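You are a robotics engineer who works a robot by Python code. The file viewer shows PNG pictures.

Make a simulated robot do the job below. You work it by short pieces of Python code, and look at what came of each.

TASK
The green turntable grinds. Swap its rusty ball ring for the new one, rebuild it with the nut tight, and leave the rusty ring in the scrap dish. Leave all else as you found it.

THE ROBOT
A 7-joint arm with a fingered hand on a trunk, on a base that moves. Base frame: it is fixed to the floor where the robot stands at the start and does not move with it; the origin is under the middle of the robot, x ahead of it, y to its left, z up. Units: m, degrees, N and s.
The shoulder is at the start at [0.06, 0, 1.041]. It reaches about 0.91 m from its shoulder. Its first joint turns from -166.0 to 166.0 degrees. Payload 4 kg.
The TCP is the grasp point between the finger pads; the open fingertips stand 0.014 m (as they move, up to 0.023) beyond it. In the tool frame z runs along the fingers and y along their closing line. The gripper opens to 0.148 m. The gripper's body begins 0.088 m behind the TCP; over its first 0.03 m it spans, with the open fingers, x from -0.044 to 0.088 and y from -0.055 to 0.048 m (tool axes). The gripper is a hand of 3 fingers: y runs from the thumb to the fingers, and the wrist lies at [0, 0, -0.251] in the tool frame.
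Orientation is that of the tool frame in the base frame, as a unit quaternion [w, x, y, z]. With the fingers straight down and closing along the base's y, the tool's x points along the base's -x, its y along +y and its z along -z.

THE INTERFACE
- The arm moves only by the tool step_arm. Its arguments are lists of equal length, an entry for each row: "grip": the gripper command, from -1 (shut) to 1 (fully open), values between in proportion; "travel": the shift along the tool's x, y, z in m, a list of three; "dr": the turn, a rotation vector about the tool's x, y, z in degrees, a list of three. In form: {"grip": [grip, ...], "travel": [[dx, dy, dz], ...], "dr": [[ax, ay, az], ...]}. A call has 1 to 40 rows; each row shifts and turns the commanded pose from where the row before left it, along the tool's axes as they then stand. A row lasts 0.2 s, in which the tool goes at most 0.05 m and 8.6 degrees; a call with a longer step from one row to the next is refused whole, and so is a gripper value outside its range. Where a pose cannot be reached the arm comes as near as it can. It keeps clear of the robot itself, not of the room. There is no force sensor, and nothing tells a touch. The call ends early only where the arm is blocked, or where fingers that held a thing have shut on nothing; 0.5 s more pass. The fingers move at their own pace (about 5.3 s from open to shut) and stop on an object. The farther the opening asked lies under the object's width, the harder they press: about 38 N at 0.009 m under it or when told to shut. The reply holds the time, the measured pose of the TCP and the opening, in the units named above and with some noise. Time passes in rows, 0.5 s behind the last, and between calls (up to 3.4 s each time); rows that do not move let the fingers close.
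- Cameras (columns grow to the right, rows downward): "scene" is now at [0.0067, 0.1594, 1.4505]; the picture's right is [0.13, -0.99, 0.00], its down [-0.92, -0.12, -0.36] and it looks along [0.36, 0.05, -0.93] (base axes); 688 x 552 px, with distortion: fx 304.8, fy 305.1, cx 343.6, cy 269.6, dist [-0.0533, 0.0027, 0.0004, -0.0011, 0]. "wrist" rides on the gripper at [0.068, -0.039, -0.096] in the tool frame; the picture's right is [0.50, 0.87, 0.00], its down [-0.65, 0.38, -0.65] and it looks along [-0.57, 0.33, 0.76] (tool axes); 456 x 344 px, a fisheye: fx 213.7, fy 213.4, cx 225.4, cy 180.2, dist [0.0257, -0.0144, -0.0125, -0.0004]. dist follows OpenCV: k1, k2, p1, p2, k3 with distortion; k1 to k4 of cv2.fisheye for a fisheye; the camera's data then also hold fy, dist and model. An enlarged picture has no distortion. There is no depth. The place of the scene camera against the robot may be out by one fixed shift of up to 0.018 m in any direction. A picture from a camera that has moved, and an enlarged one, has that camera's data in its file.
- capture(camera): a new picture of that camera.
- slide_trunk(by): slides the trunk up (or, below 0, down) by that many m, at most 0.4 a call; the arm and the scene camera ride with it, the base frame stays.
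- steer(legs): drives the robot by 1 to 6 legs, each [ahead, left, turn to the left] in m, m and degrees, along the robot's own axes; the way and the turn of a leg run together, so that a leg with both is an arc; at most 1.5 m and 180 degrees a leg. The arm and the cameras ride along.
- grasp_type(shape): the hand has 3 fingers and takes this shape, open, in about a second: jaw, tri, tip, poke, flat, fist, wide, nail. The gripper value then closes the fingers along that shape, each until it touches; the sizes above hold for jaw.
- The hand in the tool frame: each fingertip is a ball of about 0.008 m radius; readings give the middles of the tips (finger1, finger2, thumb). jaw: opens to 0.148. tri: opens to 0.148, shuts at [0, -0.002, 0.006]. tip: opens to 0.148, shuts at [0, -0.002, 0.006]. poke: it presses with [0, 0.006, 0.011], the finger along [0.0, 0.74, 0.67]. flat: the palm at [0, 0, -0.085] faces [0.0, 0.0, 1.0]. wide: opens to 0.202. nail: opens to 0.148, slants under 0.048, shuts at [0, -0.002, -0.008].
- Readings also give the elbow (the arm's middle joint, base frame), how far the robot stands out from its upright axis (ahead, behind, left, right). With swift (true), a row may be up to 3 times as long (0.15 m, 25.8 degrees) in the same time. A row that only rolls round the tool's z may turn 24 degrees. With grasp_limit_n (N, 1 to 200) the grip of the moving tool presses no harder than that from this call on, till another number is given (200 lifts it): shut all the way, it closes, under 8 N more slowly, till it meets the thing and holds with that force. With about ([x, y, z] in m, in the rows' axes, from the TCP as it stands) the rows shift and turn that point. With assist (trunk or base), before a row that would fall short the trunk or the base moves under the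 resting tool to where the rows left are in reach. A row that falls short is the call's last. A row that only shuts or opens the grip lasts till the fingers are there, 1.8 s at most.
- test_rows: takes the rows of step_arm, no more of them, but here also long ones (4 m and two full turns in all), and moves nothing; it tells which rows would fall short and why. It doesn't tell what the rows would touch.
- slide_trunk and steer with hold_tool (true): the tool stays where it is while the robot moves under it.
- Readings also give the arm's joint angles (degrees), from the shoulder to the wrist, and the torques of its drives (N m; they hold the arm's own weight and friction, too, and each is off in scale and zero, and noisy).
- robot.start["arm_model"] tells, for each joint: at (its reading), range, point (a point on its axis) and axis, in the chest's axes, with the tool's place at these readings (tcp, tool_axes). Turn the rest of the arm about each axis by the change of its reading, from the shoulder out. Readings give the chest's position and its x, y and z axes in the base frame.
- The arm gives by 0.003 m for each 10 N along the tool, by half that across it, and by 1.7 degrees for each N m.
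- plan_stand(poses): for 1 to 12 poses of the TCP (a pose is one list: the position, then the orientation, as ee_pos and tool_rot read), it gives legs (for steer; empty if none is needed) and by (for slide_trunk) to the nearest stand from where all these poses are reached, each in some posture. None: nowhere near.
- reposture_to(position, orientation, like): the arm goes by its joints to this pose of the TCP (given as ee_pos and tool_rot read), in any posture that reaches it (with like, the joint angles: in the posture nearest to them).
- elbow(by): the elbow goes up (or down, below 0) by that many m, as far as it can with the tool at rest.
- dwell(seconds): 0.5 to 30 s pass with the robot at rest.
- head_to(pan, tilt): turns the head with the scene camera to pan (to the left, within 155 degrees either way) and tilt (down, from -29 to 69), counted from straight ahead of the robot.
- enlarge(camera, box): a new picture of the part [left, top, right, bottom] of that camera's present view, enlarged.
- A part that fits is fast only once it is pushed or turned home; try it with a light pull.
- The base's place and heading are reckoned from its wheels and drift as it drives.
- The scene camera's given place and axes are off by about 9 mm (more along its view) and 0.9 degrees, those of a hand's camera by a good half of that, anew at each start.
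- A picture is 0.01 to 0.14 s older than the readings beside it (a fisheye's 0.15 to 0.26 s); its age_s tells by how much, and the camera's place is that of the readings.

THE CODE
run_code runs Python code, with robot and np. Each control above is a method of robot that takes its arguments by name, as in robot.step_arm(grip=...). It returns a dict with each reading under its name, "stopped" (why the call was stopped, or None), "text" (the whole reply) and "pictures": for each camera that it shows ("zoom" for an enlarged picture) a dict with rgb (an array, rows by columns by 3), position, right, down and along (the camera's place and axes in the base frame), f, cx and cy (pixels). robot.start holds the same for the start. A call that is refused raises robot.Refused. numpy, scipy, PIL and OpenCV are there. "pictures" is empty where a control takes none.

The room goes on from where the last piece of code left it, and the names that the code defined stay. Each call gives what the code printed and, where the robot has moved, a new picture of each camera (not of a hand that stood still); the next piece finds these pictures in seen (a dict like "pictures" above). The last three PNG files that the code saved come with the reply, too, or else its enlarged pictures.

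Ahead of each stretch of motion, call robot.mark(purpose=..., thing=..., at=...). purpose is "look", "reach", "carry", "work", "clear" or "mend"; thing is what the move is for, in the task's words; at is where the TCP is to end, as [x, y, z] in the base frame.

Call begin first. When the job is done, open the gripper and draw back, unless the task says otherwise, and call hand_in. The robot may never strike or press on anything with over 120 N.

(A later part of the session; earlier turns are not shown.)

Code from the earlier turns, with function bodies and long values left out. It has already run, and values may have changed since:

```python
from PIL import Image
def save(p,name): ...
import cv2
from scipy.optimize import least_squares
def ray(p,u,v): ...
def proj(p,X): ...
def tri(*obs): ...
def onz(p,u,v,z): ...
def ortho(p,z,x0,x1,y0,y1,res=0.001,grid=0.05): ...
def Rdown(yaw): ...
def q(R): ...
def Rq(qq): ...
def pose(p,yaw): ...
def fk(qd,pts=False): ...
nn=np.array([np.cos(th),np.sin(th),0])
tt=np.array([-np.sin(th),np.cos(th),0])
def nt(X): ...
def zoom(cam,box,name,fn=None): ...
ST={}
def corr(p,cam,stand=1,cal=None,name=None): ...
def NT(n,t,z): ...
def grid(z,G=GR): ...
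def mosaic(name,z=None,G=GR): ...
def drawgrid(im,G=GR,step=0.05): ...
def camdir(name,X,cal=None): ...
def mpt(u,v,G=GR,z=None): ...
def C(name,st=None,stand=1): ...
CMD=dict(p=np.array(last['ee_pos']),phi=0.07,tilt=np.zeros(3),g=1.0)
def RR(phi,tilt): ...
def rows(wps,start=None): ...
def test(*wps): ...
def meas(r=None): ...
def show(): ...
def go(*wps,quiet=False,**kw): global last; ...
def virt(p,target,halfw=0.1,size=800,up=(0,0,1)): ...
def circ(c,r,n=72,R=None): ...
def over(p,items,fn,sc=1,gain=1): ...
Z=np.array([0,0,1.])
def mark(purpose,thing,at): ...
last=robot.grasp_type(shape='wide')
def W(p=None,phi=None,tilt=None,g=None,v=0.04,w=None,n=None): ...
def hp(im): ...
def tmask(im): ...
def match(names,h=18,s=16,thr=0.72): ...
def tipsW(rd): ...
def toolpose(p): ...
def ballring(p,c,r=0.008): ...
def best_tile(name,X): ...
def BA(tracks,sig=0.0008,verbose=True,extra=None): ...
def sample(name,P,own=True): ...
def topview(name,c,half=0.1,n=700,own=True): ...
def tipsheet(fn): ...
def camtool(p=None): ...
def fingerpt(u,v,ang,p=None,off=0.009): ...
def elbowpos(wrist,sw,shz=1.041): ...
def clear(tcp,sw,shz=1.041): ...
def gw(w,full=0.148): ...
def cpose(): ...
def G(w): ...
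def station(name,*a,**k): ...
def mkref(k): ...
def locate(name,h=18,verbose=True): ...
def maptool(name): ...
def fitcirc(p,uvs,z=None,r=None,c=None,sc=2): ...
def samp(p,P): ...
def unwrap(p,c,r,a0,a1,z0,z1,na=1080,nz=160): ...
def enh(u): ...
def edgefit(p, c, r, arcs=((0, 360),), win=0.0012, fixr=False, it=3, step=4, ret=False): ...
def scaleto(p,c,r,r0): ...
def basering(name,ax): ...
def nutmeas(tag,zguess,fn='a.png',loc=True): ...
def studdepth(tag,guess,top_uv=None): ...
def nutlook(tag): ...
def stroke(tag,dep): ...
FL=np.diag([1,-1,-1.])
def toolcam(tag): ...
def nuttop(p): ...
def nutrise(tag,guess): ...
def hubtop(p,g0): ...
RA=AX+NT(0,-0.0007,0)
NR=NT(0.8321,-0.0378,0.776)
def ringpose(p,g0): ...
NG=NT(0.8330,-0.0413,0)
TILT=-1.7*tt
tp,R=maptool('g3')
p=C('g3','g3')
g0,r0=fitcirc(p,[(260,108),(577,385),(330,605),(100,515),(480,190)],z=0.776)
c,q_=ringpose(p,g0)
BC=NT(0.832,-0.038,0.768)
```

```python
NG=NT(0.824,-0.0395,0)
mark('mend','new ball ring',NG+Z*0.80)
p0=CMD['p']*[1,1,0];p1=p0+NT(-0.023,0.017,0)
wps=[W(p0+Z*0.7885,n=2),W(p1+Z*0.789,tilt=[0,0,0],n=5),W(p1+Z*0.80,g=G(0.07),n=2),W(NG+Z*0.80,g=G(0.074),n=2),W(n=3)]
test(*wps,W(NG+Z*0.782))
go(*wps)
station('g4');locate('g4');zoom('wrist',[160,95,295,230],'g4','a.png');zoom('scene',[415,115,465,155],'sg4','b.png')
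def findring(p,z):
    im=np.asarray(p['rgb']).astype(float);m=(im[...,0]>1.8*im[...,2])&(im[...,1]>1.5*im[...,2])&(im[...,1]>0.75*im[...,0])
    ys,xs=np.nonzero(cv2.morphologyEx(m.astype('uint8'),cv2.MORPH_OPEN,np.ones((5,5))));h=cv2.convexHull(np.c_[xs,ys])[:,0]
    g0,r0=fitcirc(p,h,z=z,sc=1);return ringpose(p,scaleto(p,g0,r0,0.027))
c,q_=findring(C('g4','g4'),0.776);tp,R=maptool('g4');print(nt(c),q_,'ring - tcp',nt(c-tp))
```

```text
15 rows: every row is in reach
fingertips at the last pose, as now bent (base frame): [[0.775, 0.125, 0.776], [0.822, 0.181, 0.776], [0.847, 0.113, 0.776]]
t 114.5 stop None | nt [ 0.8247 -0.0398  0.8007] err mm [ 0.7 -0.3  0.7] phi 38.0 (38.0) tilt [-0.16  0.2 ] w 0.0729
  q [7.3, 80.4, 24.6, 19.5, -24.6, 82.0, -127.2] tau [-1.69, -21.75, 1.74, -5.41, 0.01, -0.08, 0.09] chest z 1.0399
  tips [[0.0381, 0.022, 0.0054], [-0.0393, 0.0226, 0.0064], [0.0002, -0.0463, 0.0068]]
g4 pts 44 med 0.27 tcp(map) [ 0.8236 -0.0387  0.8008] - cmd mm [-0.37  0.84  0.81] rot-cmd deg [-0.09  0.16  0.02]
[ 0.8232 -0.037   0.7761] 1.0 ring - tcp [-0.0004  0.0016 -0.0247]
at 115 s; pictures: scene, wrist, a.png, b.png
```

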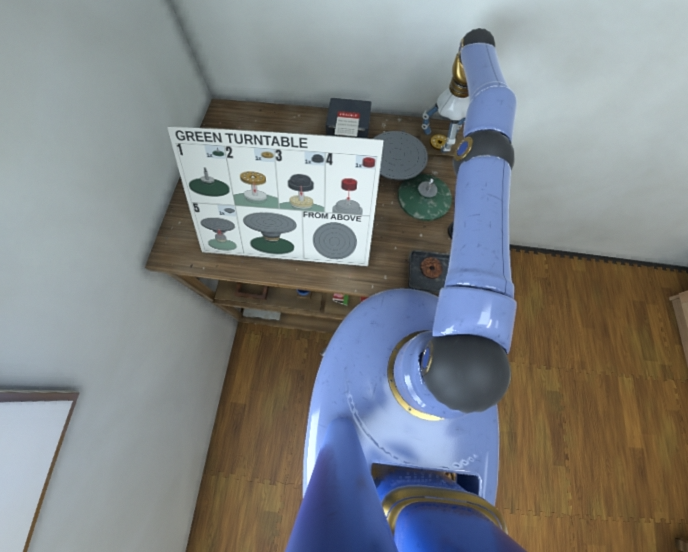

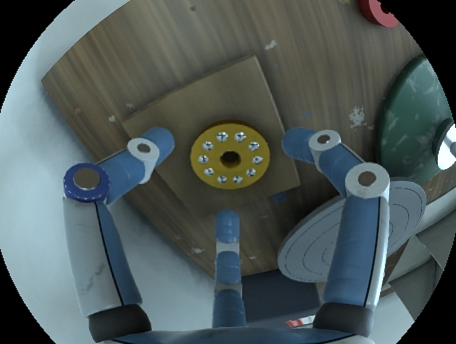

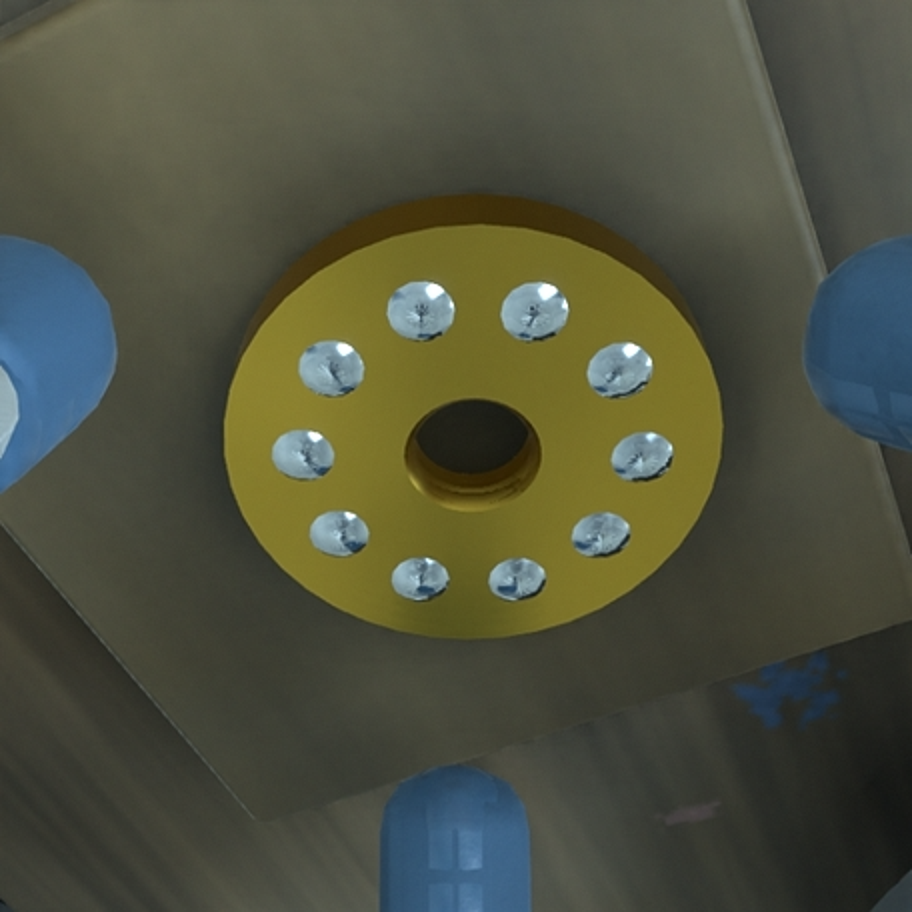

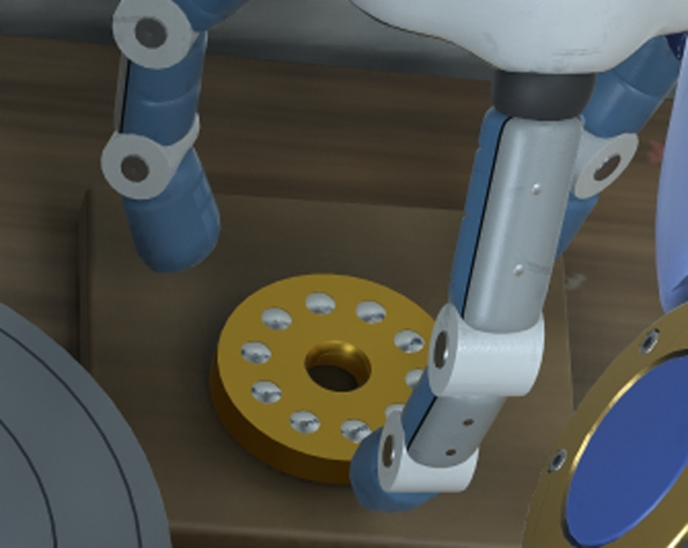

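```python
NG=NT(0.8236,-0.038,0)
mark('mend','new ball ring',NG+Z*0.7815)
go(W(NG+Z*0.795,g=G(0.066),n=1),W(NG+Z*0.785,g=G(0.064),n=2),W(NG+Z*0.7815,n=2),W(n=3))
station('g5');locate('g5');zoom('wrist',[160,105,295,240],'g5','a.png');zoom('scene',[415,115,465,155],'sg5','b.png')
c,q_=findring(C('g5','g5'),0.776);tp,R=maptool('g5');print(nt(c),q_,'ring - tcp',nt(c-tp))
```

```text
t 116.6 stop None | nt [ 0.8235 -0.039   0.786 ] err mm [-0.1 -1.   4.5] phi 37.9 (38.0) tilt [0.09 0.14] w 0.0626
  q [7.7, 80.8, 24.5, 21.6, -24.6, 79.6, -126.7] tau [-2.53, -14.97, 1.82, -3.04, 0.27, 0.22, 0.03] chest z 1.0405
  tips [[0.0338, 0.0197, 0.0063], [-0.0341, 0.0203, 0.0052], [-0.0007, -0.0402, 0.0067]]
g5 pts 44 med 0.36 tcp(map) [ 0.8227 -0.0378  0.7853] - cmd mm [-0.89  0.15  3.76] rot-cmd deg [-0.03  0.13  0.05]
[ 0.8232 -0.0368  0.776 ] 1.0 ring - tcp [ 0.0005  0.0011 -0.0093]
at 117 s; pictures: scene, wrist, a.png, b.png
```

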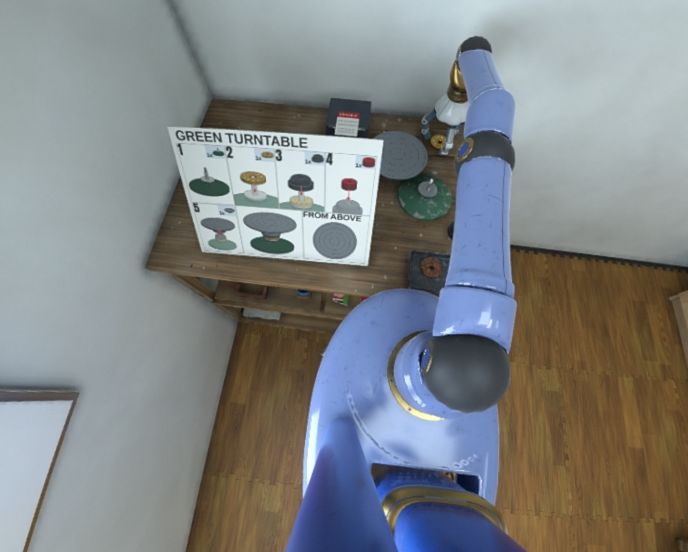

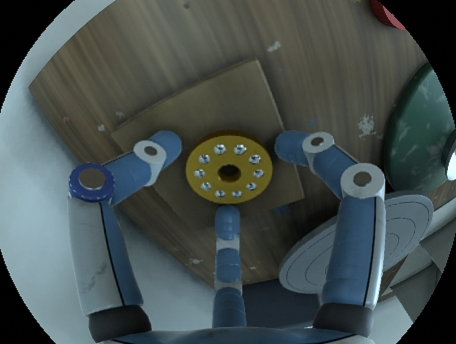

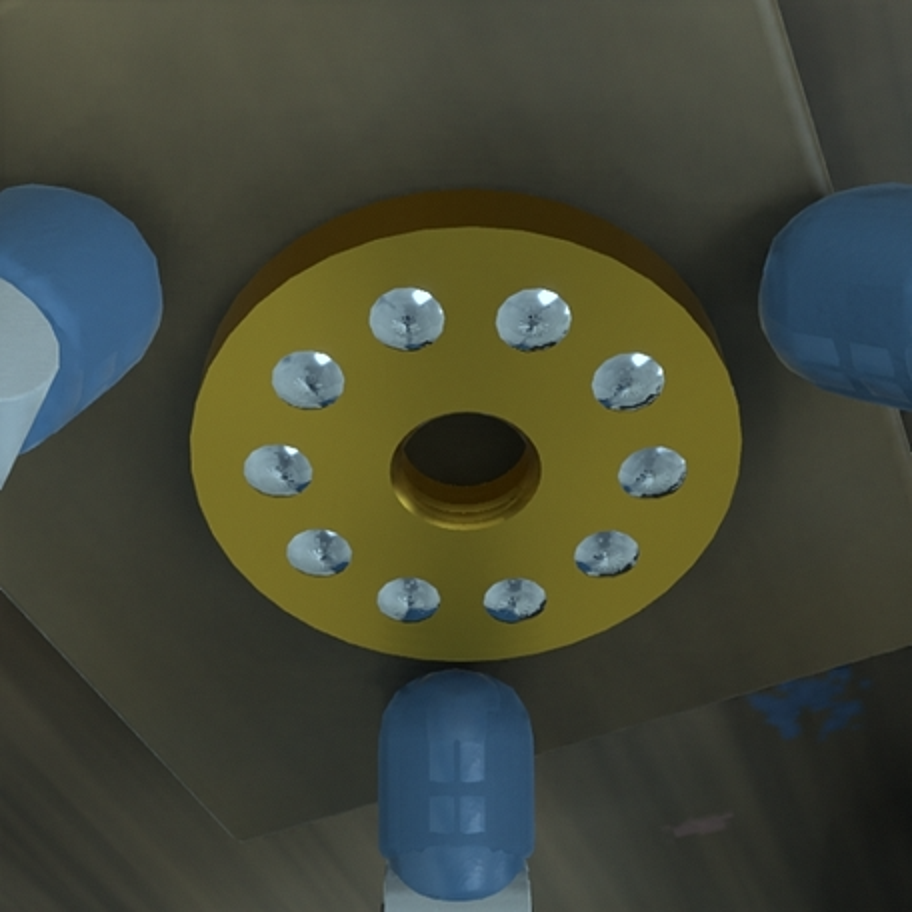

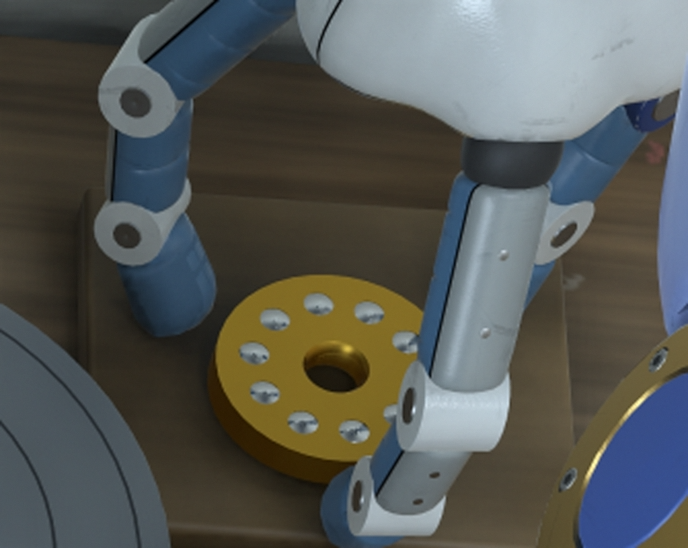

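```python
go(W(NG+NT(0,0.0005,0.7825),n=1),W(g=G(0.044),n=1),W(n=3),grasp_limit_n=6)
station('g6');locate('g6');zoom('wrist',[160,105,295,240],'g6','a.png');zoom('scene',[415,115,465,155],'sg6','b.png')
c,q_=findring(C('g6','g6'),0.776);tp,R=maptool('g6');print(nt(c),q_,'ring - tcp',nt(c-tp))
```

```text
t 118.5 stop None | nt [ 0.8233 -0.038   0.7857] err mm [-0.3 -0.5  3.2] phi 38.0 (38.0) tilt [-0.16  0.2 ] w 0.0475
  q [7.3, 81.5, 24.4, 20.1, -24.6, 80.4, -126.9] tau [-1.55, -17.86, 1.55, -4.34, -0.03, -0.34, 0.07] chest z 1.0405
  tips [[0.0291, 0.0175, 0.0059], [-0.029, 0.0175, 0.0045], [0.0, -0.0289, 0.0058]]
g6 pts 38 med 0.35 tcp(map) [ 0.823  -0.0364  0.7851] - cmd mm [-0.6   1.07  2.58] rot-cmd deg [-0.09  0.18  0.07]
[ 0.8212 -0.0343  0.7761] 1.0 ring - tcp [-0.0018  0.0021 -0.009 ]
at 119 s; pictures: scene, wrist, a.png, b.png
```

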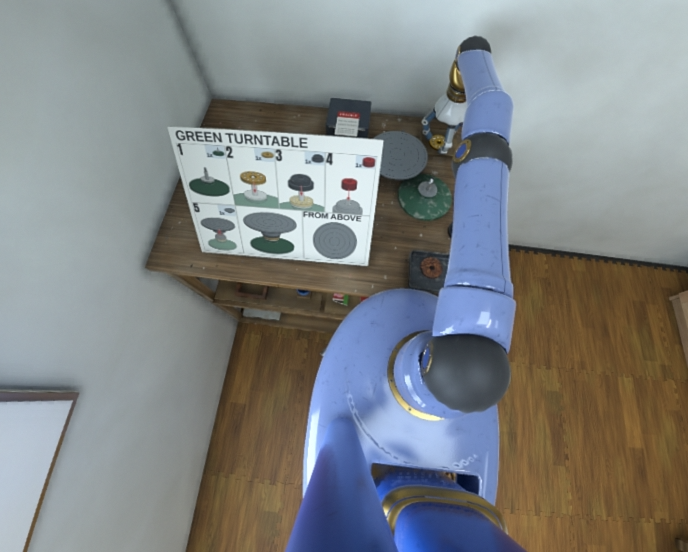

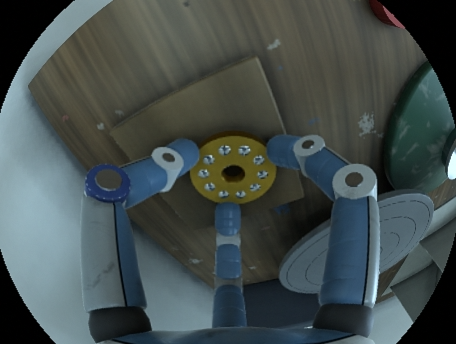

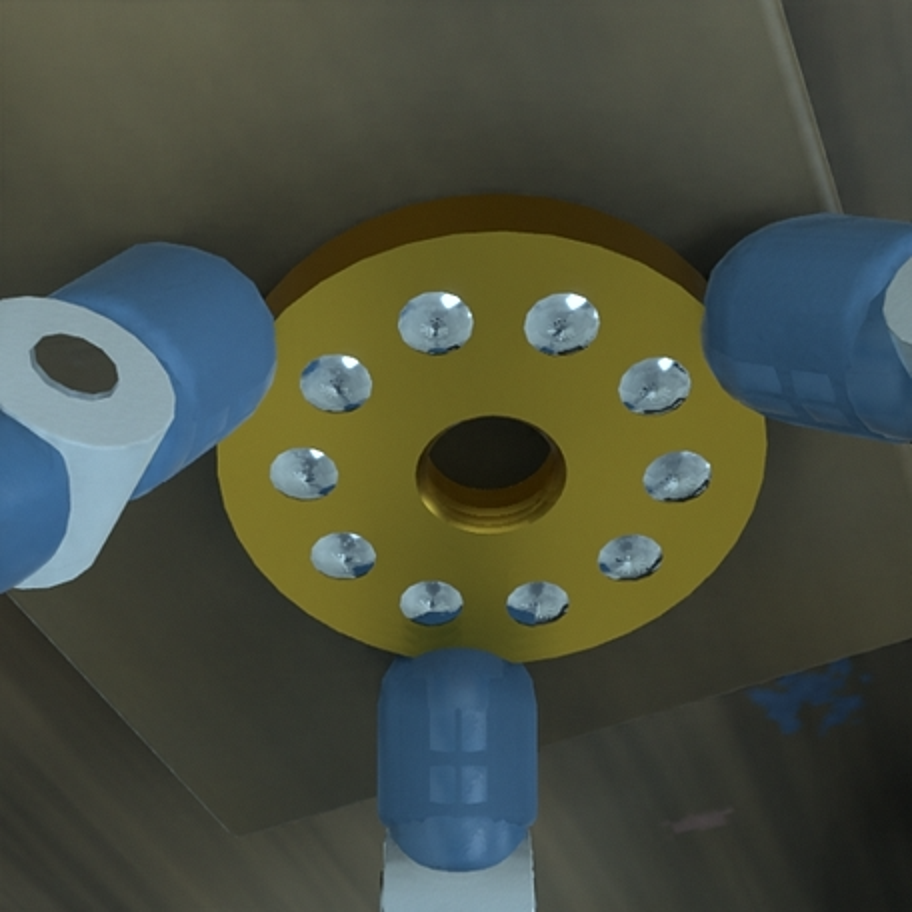

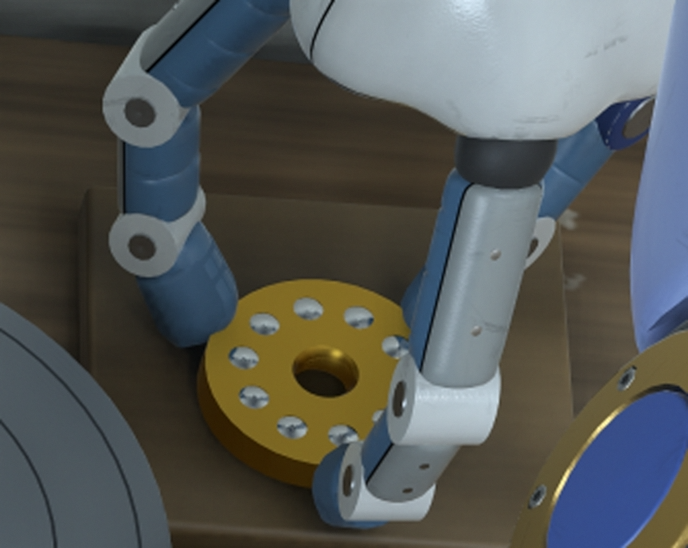

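```python
mark('carry','new ball ring',RA+Z*0.815)
p0=CMD['p']*[1,1,0]
go(W(p0+Z*0.787,n=2),W(p0-nn*0.001+Z*0.795,n=2),W(n=3))
station('g7');locate('g7');zoom('wrist',[160,105,295,240],'g7','a.png');zoom('scene',[415,115,465,155],'sg7','b.png')
c,q_=findring(C('g7','g7'),0.785);tp,R=maptool('g7');print(nt(c),q_,'ring - tcp',nt(c-tp))
```

```text
t 120.2 stop None | nt [ 0.8234 -0.0382  0.7943] err mm [ 0.8 -0.7 -0.7] phi 38.0 (38.0) tilt [-0.16  0.2 ] w 0.0472
  q [7.8, 79.3, 24.4, 23.1, -24.5, 79.8, -126.3] tau [-1.72, -21.77, 2.0, -6.07, 0.05, -0.02, 0.05] chest z 1.0406
  tips [[0.0291, 0.0175, 0.0059], [-0.0275, 0.0168, 0.0048], [0.0, -0.0289, 0.0058]]
g7 pts 48 med 0.31 tcp(map) [ 0.8223 -0.0363  0.7952] - cmd mm [-0.29  1.16  0.19] rot-cmd deg [-0.16  0.18  0.05]
[ 0.8191 -0.0394  0.79  ] 0.609375 ring - tcp [-0.0032 -0.0031 -0.0052]
at 120 s; pictures: scene, wrist, a.png, b.png
```

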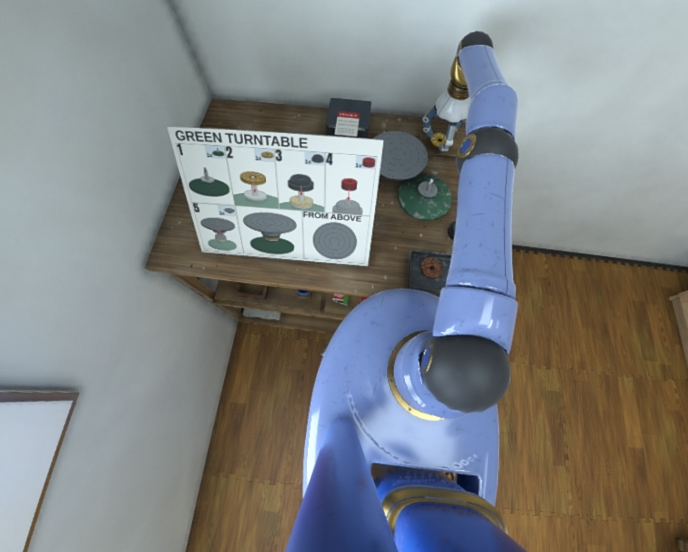

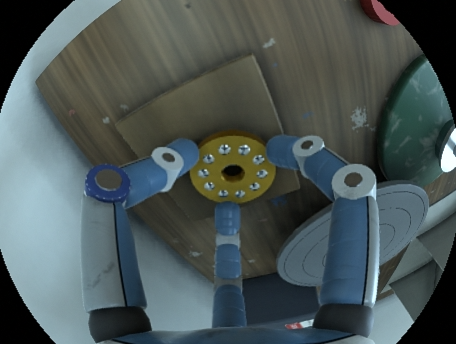

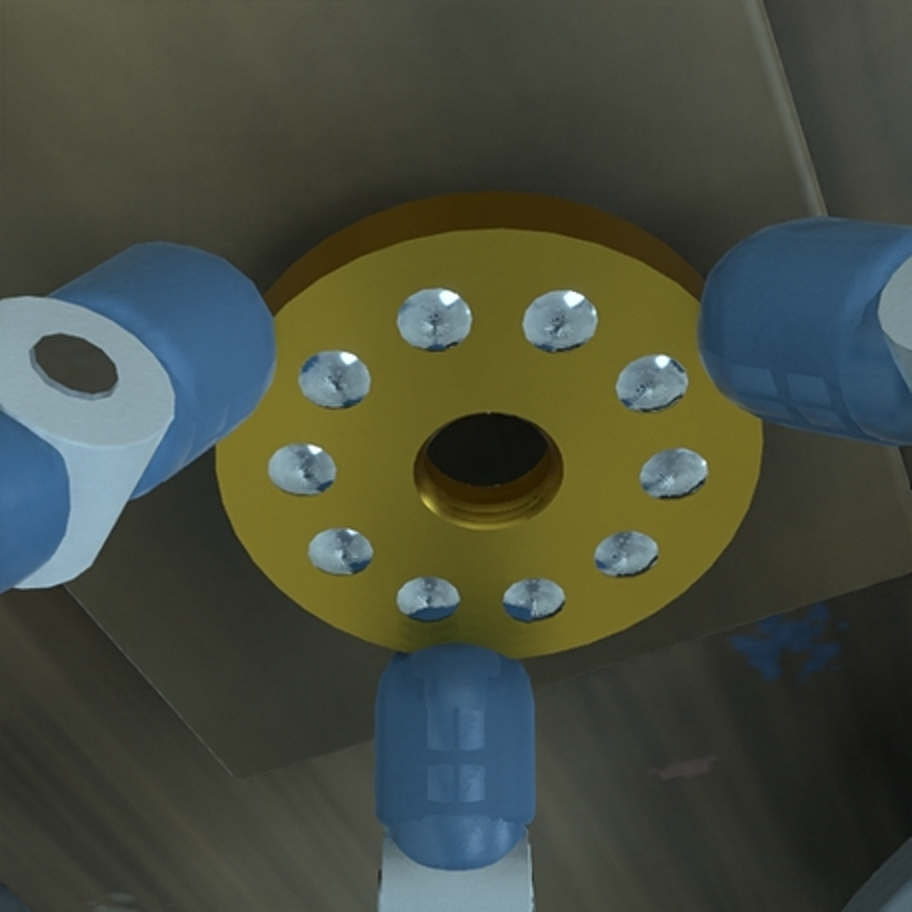

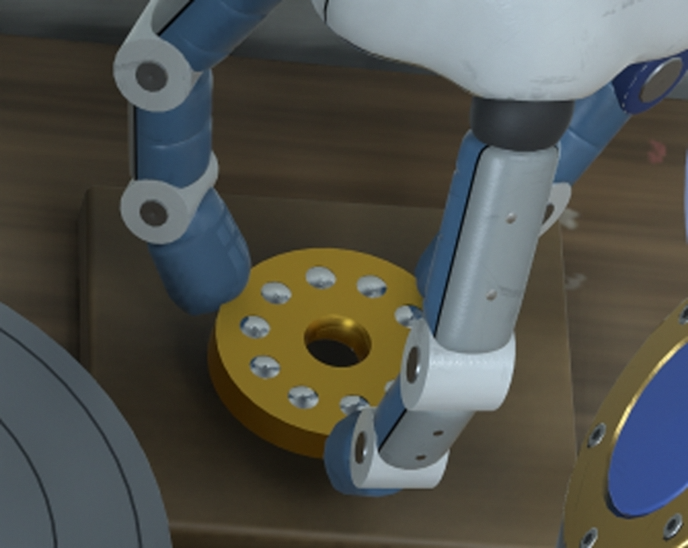

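```python
def ring5(p,g0):
    c,r_,q_,P1=edgefit(p,g0,0.027,arcs=((-35,35),(100,160),(200,260)),step=3,win=0.0008,ret=True)
    c2,r2,q2,P2=edgefit(p,c,0.0074*r_/0.027,arcs=((-130,130),),step=6,win=0.0005,ret=True)
    o=p['position'];c=scaleto(p,c,r_,0.027)
    def res(x):
        n=np.array([x[3],x[4],1]);out=[]
        for P,r in((P1,0.027),(P2,x[5])):
            d=P-o;X=o+d*((x[:3]-o)@n/(d@n))[:,None];out.append((np.linalg.norm(X-x[:3],axis=1)-r)/0.00006)
        return np.concatenate(out)
    s=least_squares(res,np.r_[c,0,0,0.0074],loss='cauchy',x_scale=0.001);return s.x[:3],np.degrees(s.x[3:5]),s.x[5],q_
c6=ring5(toolcam('g6'),FL@maptool('g6')[1].inv().apply(NT(-0.0018,0.0021,-0.009)));print(c6)
c7=ring5(toolcam('g7'),c6[0]);print(c7)
AX=NT(0.6307,-0.0011,0)
off=RR(71,np.zeros(3)).apply(FL@c7[0])*[1,1,0];print(nt(off))
RB=AX-off+NT(0,-0.0004,0)
mark('carry','new ball ring',RB+Z*0.815)
go(W(NT(0.815,-0.038,0.82),v=0.014),W(NT(0.785,-0.038,0.85),phi=45,v=0.022),W(NT(0.72,-0.028,0.873),phi=58,v=0.025),W(RB+NT(0.015,-0.004,0.873),phi=70,v=0.025),W(RB+Z*0.869,phi=71,n=2),W(RB+Z*0.864,n=2),W(n=3))
station('i1');locate('i1');zoom('wrist',[160,105,295,240],'i1','a.png');zoom('scene',[405,155,460,199],'si1','b.png')
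ci=ring5(toolcam('i1'),c7[0]);tp,R=maptool('i1');rc=tp+R.apply(FL@ci[0]);print(ci,'ring - axis',nt(rc-AX))
print('flange',[(nt(x[0]),x[1:]) for x in [edgefit(C(k,k),AX+Z*0.798,0.025,arcs=((-85,-35),(35,85)),step=2) for k in ['r2','i1']]])
```

```text
(array([-0.0002, -0.0029, -0.0092]), array([ 0.1325, -0.1088]), np.float64(0.007456109049405395), 1.0)
(array([-0.0004, -0.0028, -0.0099]), array([ 0.2501, -0.2409]), np.float64(0.0074548440563792125), 1.0)
[-0.0025  0.0013 -0.    ]
t 123.7 stop None | nt [ 0.634  -0.0023  0.8641] err mm [0.8 0.5 0.1] phi 71.3 (71.0) tilt [-0.2  -0.11] w 0.0438
  q [26.1, 36.3, 34.6, 101.2, -26.0, 50.5, -140.9] tau [-1.56, -13.21, 3.3, -5.0, 0.08, 0.02, 0.07] chest z 1.0406
  tips [[0.0268, 0.015, 0.0055], [-0.0261, 0.0147, 0.0058], [0.0007, -0.03, 0.0061]]
i1 pts 124 med 0.16 tcp(map) [ 0.6333 -0.0029  0.8641] - cmd mm [ 0.15 -0.09  0.15] rot-cmd deg [-0.14 -0.22  0.21]
(array([-0.0004, -0.0032, -0.01  ]), array([-0.1132, -0.1182]), np.float64(0.007081416370357782), 0.328125) ring - axis [-0.0003 -0.0004  0.8541]
flange [(array([ 0.6305, -0.0006,  0.798 ]), (np.float64(0.02499141990783071), 1.0)), (array([ 0.6306, -0.0006,  0.798 ]), (np.float64(0.02497741722648511), 1.0))]
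at 124 s; pictures: scene, wrist, a.png, b.png
```

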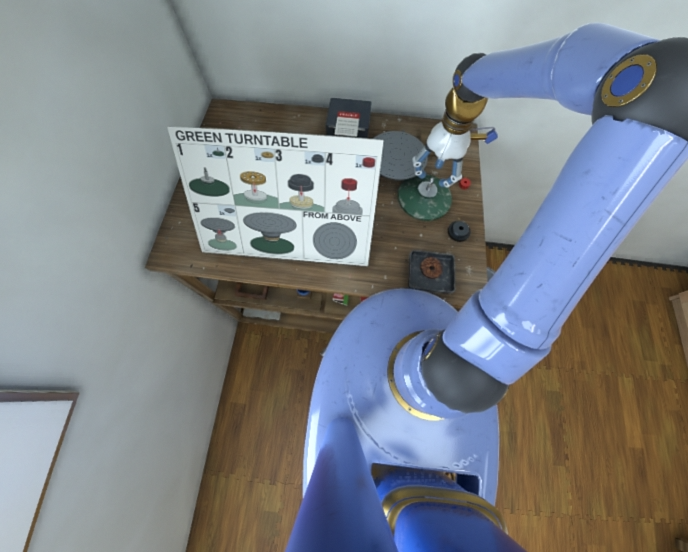

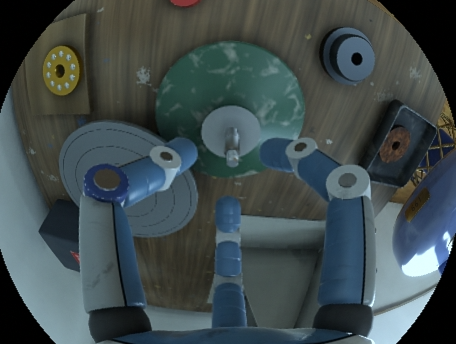

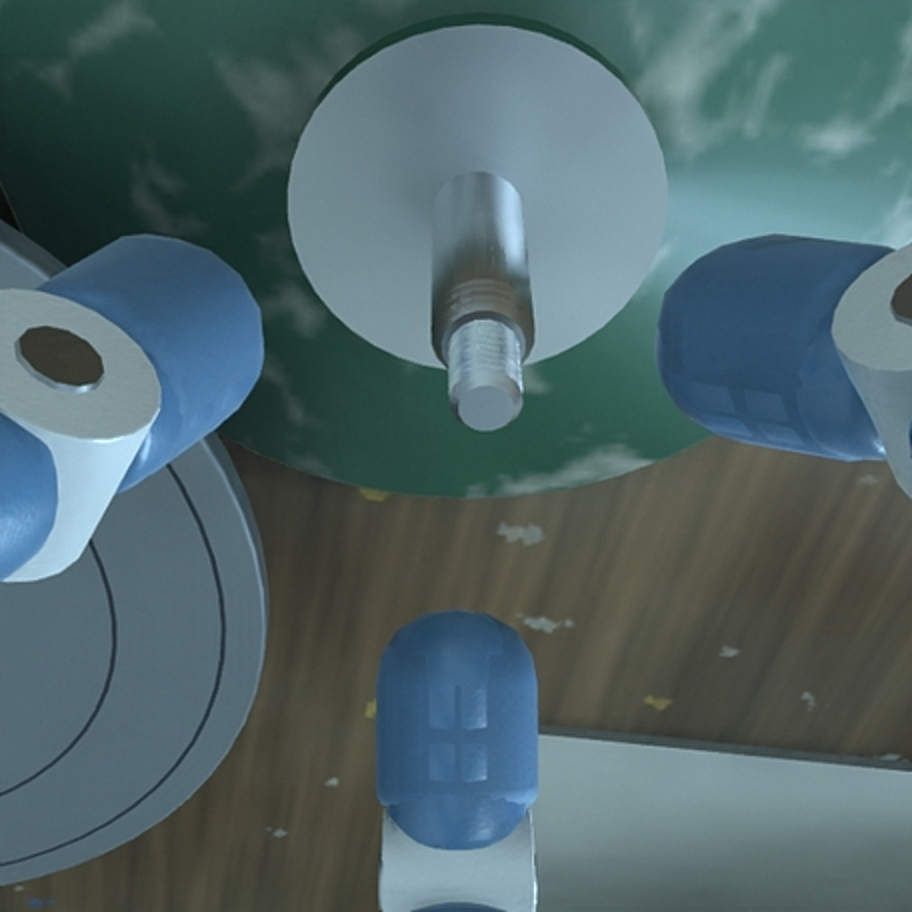

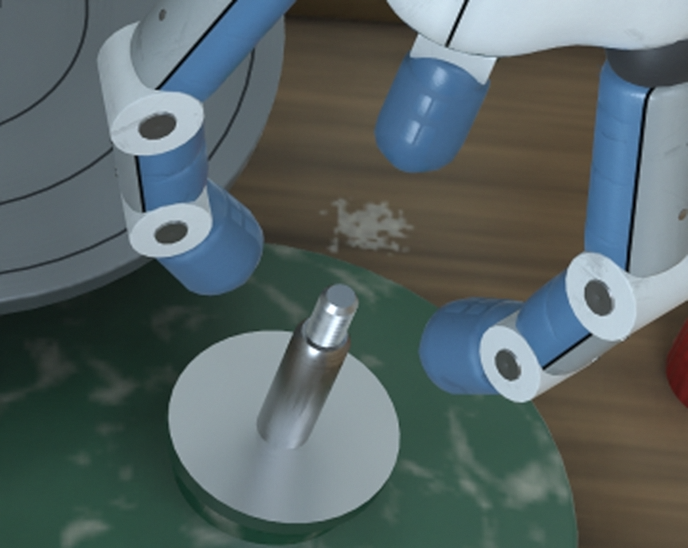

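```python
zoom('scene',[420,120,460,152],'sx1','b.png');p=C('sx1','s1')
v=topview('i1',NT(0.825,-0.036,0.776),0.06,600);save(v,'a.png')
im=v['rgb'].astype(float);m=(im[...,0]>1.8*im[...,2])&(im[...,1]>1.5*im[...,2])&(im[...,1]>0.75*im[...,0])&(im[...,1]>70)
ys,xs=np.nonzero(cv2.morphologyEx(m.astype('uint8'),cv2.MORPH_OPEN,np.ones((5,5))));g0,r0=fitcirc(v,cv2.convexHull(np.c_[xs,ys])[:,0],z=0.776,sc=1);c,r_,q_=edgefit(v,g0,0.027);print(nt(c),r_,q_);NR=c
for k in ['r1','r2','d1']:
    tp,R=maptool(k);t_=[t for t in ST[k]['tiles']];v=topview(k,tp-Z*0.0085,0.04,600);c,r_,q_=edgefit(v,tp-Z*0.0085,0.027);o=corr(ST[k]['full'],'wrist',1,name=k);c=scaleto(o,c,r_,0.027);print(k,nt(c-tp),q_)
```

```text
[ 0.8106 -0.0375  0.776 ] 0.02701151290102616 0.8
r1 [-0.0002  0.0012 -0.009 ] 0.9
r2 [ 0.0001  0.0002 -0.0086] 0.5222222222222223
d1 [ 0.0001 -0.0001 -0.0084] 0.5444444444444444
at 124 s; pictures: b.png, a.png
```

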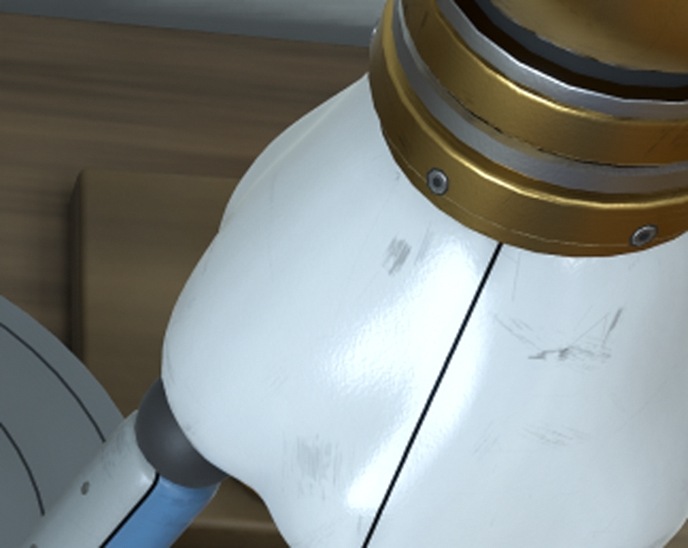

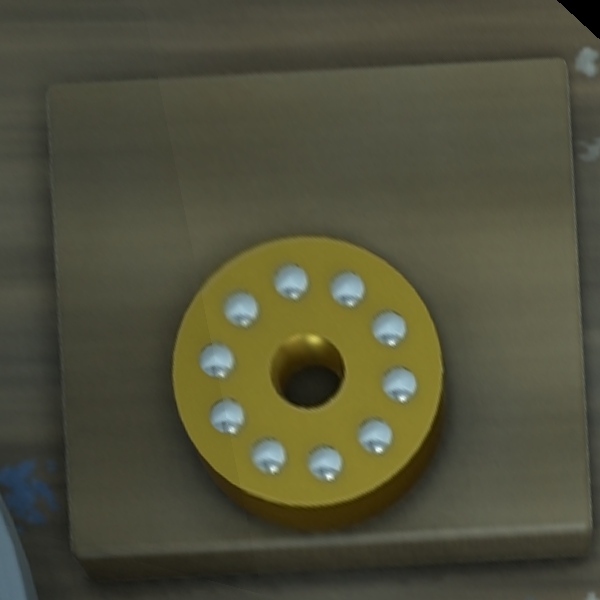

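```python
NG=NR*[1,1,0]+NT(0.0004,-0.001,0)
mark('mend','new ball ring',NG+Z*0.80)
last=robot.grasp_type(shape='nail');CMD['g']=1.0;show()
def G(w): return gw(w,0.148)
go(W(NT(0.66,-0.012,0.875),phi=64,g=G(0.12),n=2),W(NT(0.76,-0.035,0.865),phi=45,g=G(0.064),n=6),W(NT(0.803,-0.038,0.84),phi=40,n=4),W(NG+Z*0.81,n=4),W(NG+Z*0.80,n=2),W(n=3),grasp_limit_n=10)
station('k1');locate('k1');zoom('wrist',[145,90,315,260],'k1','a.png');zoom('scene',[412,110,472,158],'sk1','b.png')
c,q_=ringpose(C('k1','k1'),NR);tp,R=maptool('k1');print(nt(c),q_,'ring - tcp',nt(c-tp))
```

```text
t 124.6 stop None | nt [ 0.6341 -0.0023  0.8639] err mm [ 0.9  0.5 -0.1] phi 71.3 (71.0) tilt [-0.2  -0.11] w 0.1403
  q [26.1, 36.4, 34.6, 101.1, -26.1, 50.5, -140.9] tau [-1.53, -13.49, 3.41, -4.84, 0.06, -0.03, 0.07] chest z 1.0406
  tips [[0.0687, 0.039, 0.0069], [-0.0693, 0.0401, 0.0073], [-0.0002, -0.08, 0.0072]]
t 129.1 stop None | nt [ 0.8137 -0.0374  0.7989] err mm [ 2.6  1.1 -1.1] phi 40.2 (40.0) tilt [0. 0.] w 0.0632
  q [10.3, 72.9, 24.0, 36.1, -23.8, 73.8, -126.0] tau [-1.49, -21.15, 2.47, -5.43, 0.05, 0.0, 0.06] chest z 1.0406
  tips [[0.0343, 0.0199, 0.0013], [-0.0344, 0.0202, 0.0005], [-0.0003, -0.0402, 0.0011]]
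k1 pts 30 med 0.44 tcp(map) [ 0.8122 -0.0361  0.7999] - cmd mm [ 1.14  2.38 -0.12] rot-cmd deg [0.01 0.02 0.33]
[ 0.8107 -0.0378  0.7762] 1.0 ring - tcp [-0.0015 -0.0016 -0.0237]
at 129 s; pictures: scene, wrist, a.png, b.png
```

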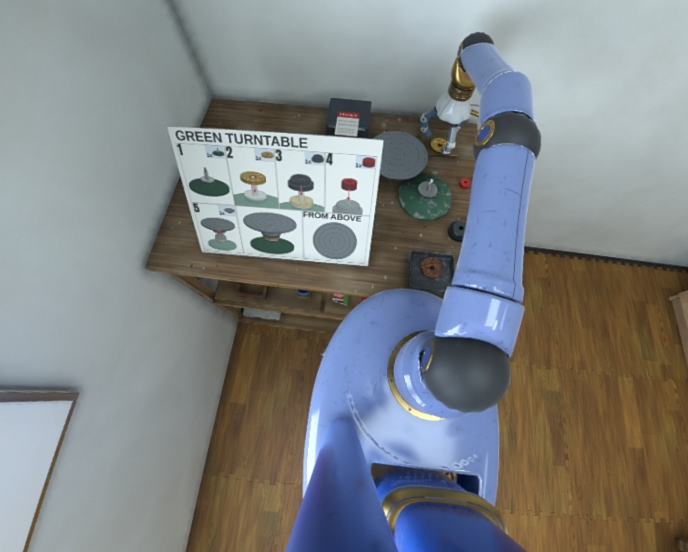

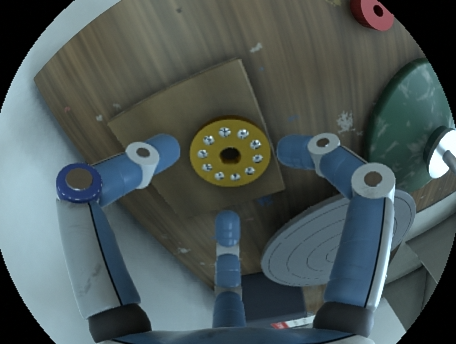

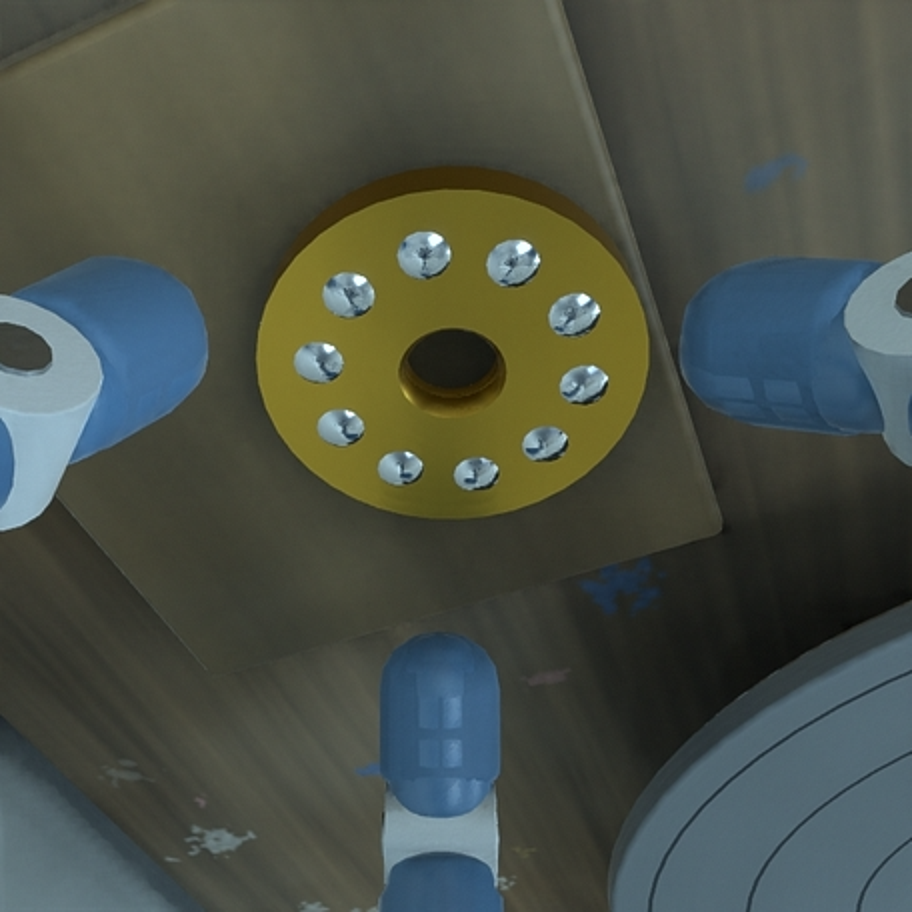

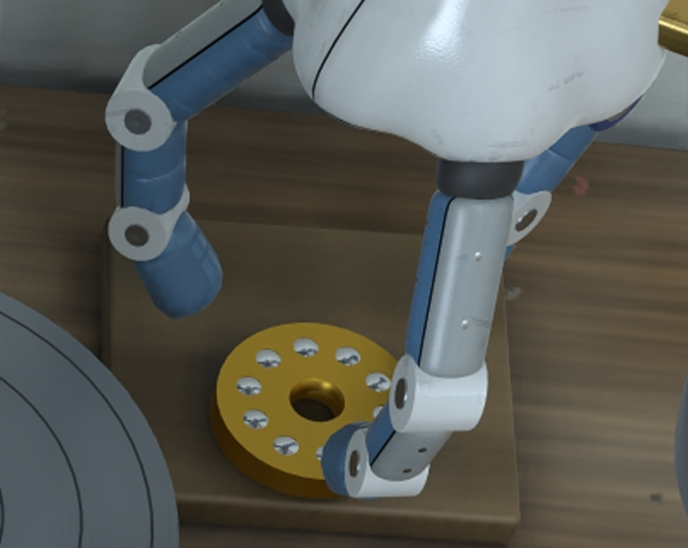

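```python
def disc(name,uv):
    im=np.asarray(ST[name]['full']['rgb']).astype(float).mean(2);u,v=[int(round(x)) for x in uv];w=im[v-7:v+8,u-9:u+10];m=w<(w[7,9]+np.percentile(w,75))/2
    n_,lab=cv2.connectedComponents(m.astype('uint8'),connectivity=4);ys,xs=np.nonzero(lab==lab[7,9]);return u-9+xs.mean(),v-7+ys.mean()
VW=[]
for nm,uv in [('w3',(31.5,128)),('w1',(91.5,127)),('g1',(141,147)),('g5',(151,151)),('g6',(168,157)),('r2',(165,156)),('i1',(167,156)),('w6',(166,158)),('k1',(143,153)),('p1',(184,165))]:
    u,v=disc(nm,uv);j=fingerpt(u,v,-90,off=0.0098);t_=ST[nm]['rd']['fingertips'][2];tip=np.array([-t_[1],t_[2]]);d=tip-j
    print(nm,j,tip,'len %.4f slant %.0f'%(np.linalg.norm(d),np.degrees(np.arctan2(-d[0],d[1]))))
zoom('wrist',[120,120,190,190],'kt','a.png');zoom('scene',[418,122,440,140],'kt2','b.png')
```

```text
w3 [ 0.1002 -0.0345] [ 0.1087 -0.013 ] len 0.0231 slant -21
w1 [ 0.0779 -0.0165] [0.0824 0.0056] len 0.0225 slant -11
g1 [ 0.0521 -0.0158] [0.0467 0.0059] len 0.0223 slant 14
g5 [ 0.0479 -0.0155] [0.0402 0.0067] len 0.0235 slant 19
g6 [ 0.0391 -0.0147] [0.0289 0.0058] len 0.0229 slant 26
r2 [ 0.0412 -0.0151] [0.0306 0.0055] len 0.0232 slant 27
i1 [ 0.0403 -0.0144] [0.03   0.0061] len 0.0229 slant 27
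w6 [ 0.0398 -0.0156] [0.033  0.0063] len 0.0230 slant 17
k1 [ 0.0505 -0.0189] [0.0402 0.0011] len 0.0225 slant 27
p1 [ 0.0307 -0.0142] [0.0178 0.0054] len 0.0235 slant 33
at 129 s; pictures: a.png, b.png
```

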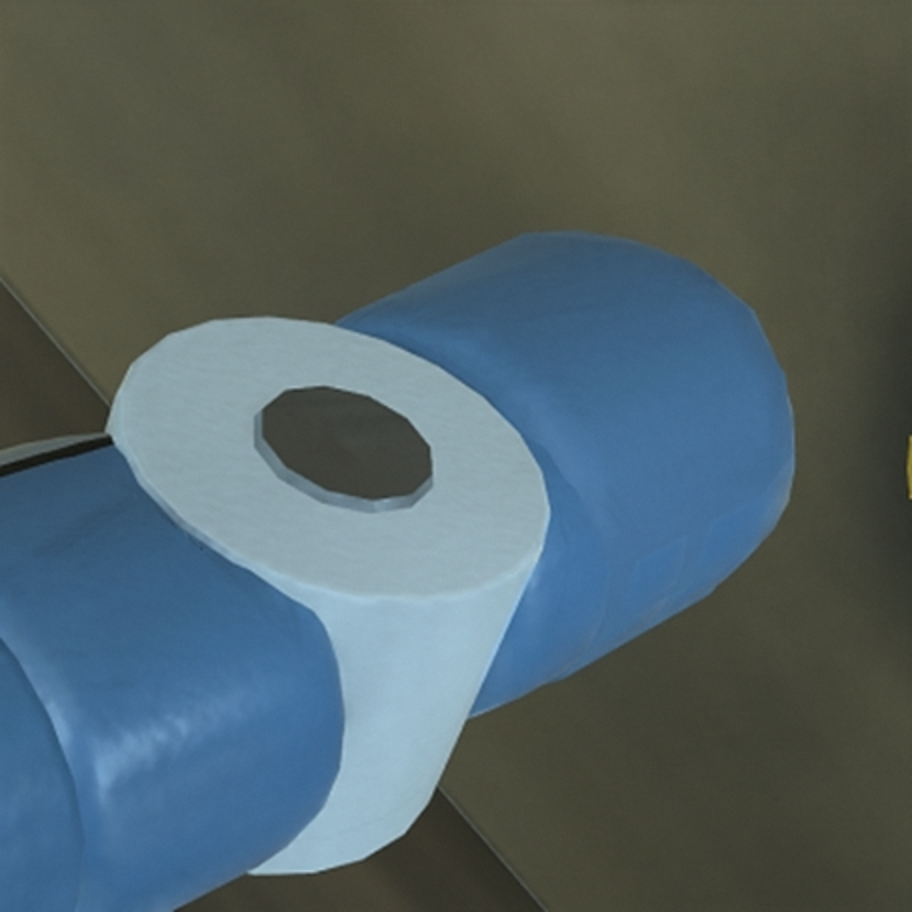

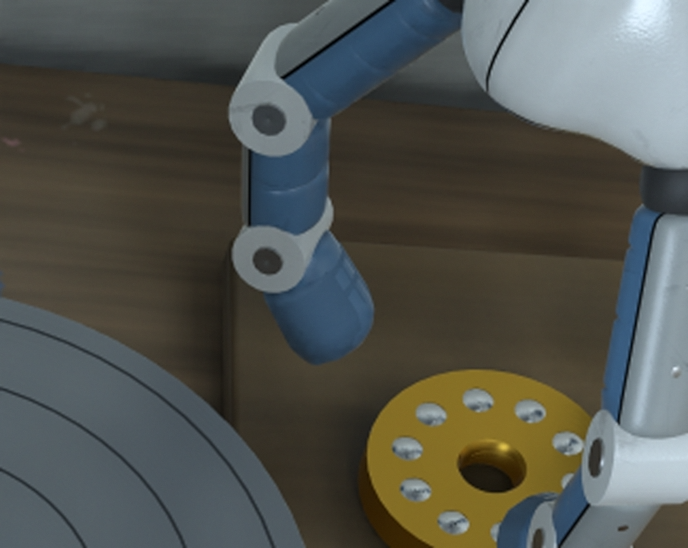

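```python
NG=NG+NT(-0.0012,-0.0014,0)
mark('mend','new ball ring',NG+Z*0.7775)
go(W(NG+Z*0.793,n=1),W(NG+Z*0.783,g=G(0.0585),n=2),W(NG+Z*0.7778,n=2),W(n=3))
station('k2');locate('k2');zoom('wrist',[145,100,315,270],'k2','a.png');zoom('scene',[415,118,465,158],'sk2','b.png')
NR=NT(0.8107,-0.0378,0.7761)
c,q_=ringpose(C('k2','k2'),NR);tp,R=maptool('k2');print(nt(c),q_,'ring - tcp',nt(c-tp))
```

```text
t 131.0 stop None | nt [ 0.8116 -0.0377  0.778 ] err mm [1.8 2.2 0.2] phi 40.2 (40.0) tilt [0. 0.] w 0.0582
  q [10.7, 74.1, 23.7, 37.5, -24.0, 71.3, -125.9] tau [-1.49, -20.98, 2.39, -5.52, 0.06, 0.0, 0.07] chest z 1.0406
  tips [[0.0329, 0.0192, -0.0024], [-0.0325, 0.0192, -0.0024], [-0.0005, -0.0371, -0.0013]]
k2 pts 32 med 0.45 tcp(map) [ 0.8103 -0.0377  0.7787] - cmd mm [0.51 2.21 0.93] rot-cmd deg [0.03 0.05 0.33]
[ 0.8116 -0.0389  0.7761] 1.0 ring - tcp [ 0.0013 -0.0012 -0.0027]
at 131 s; pictures: scene, wrist, a.png, b.png
```

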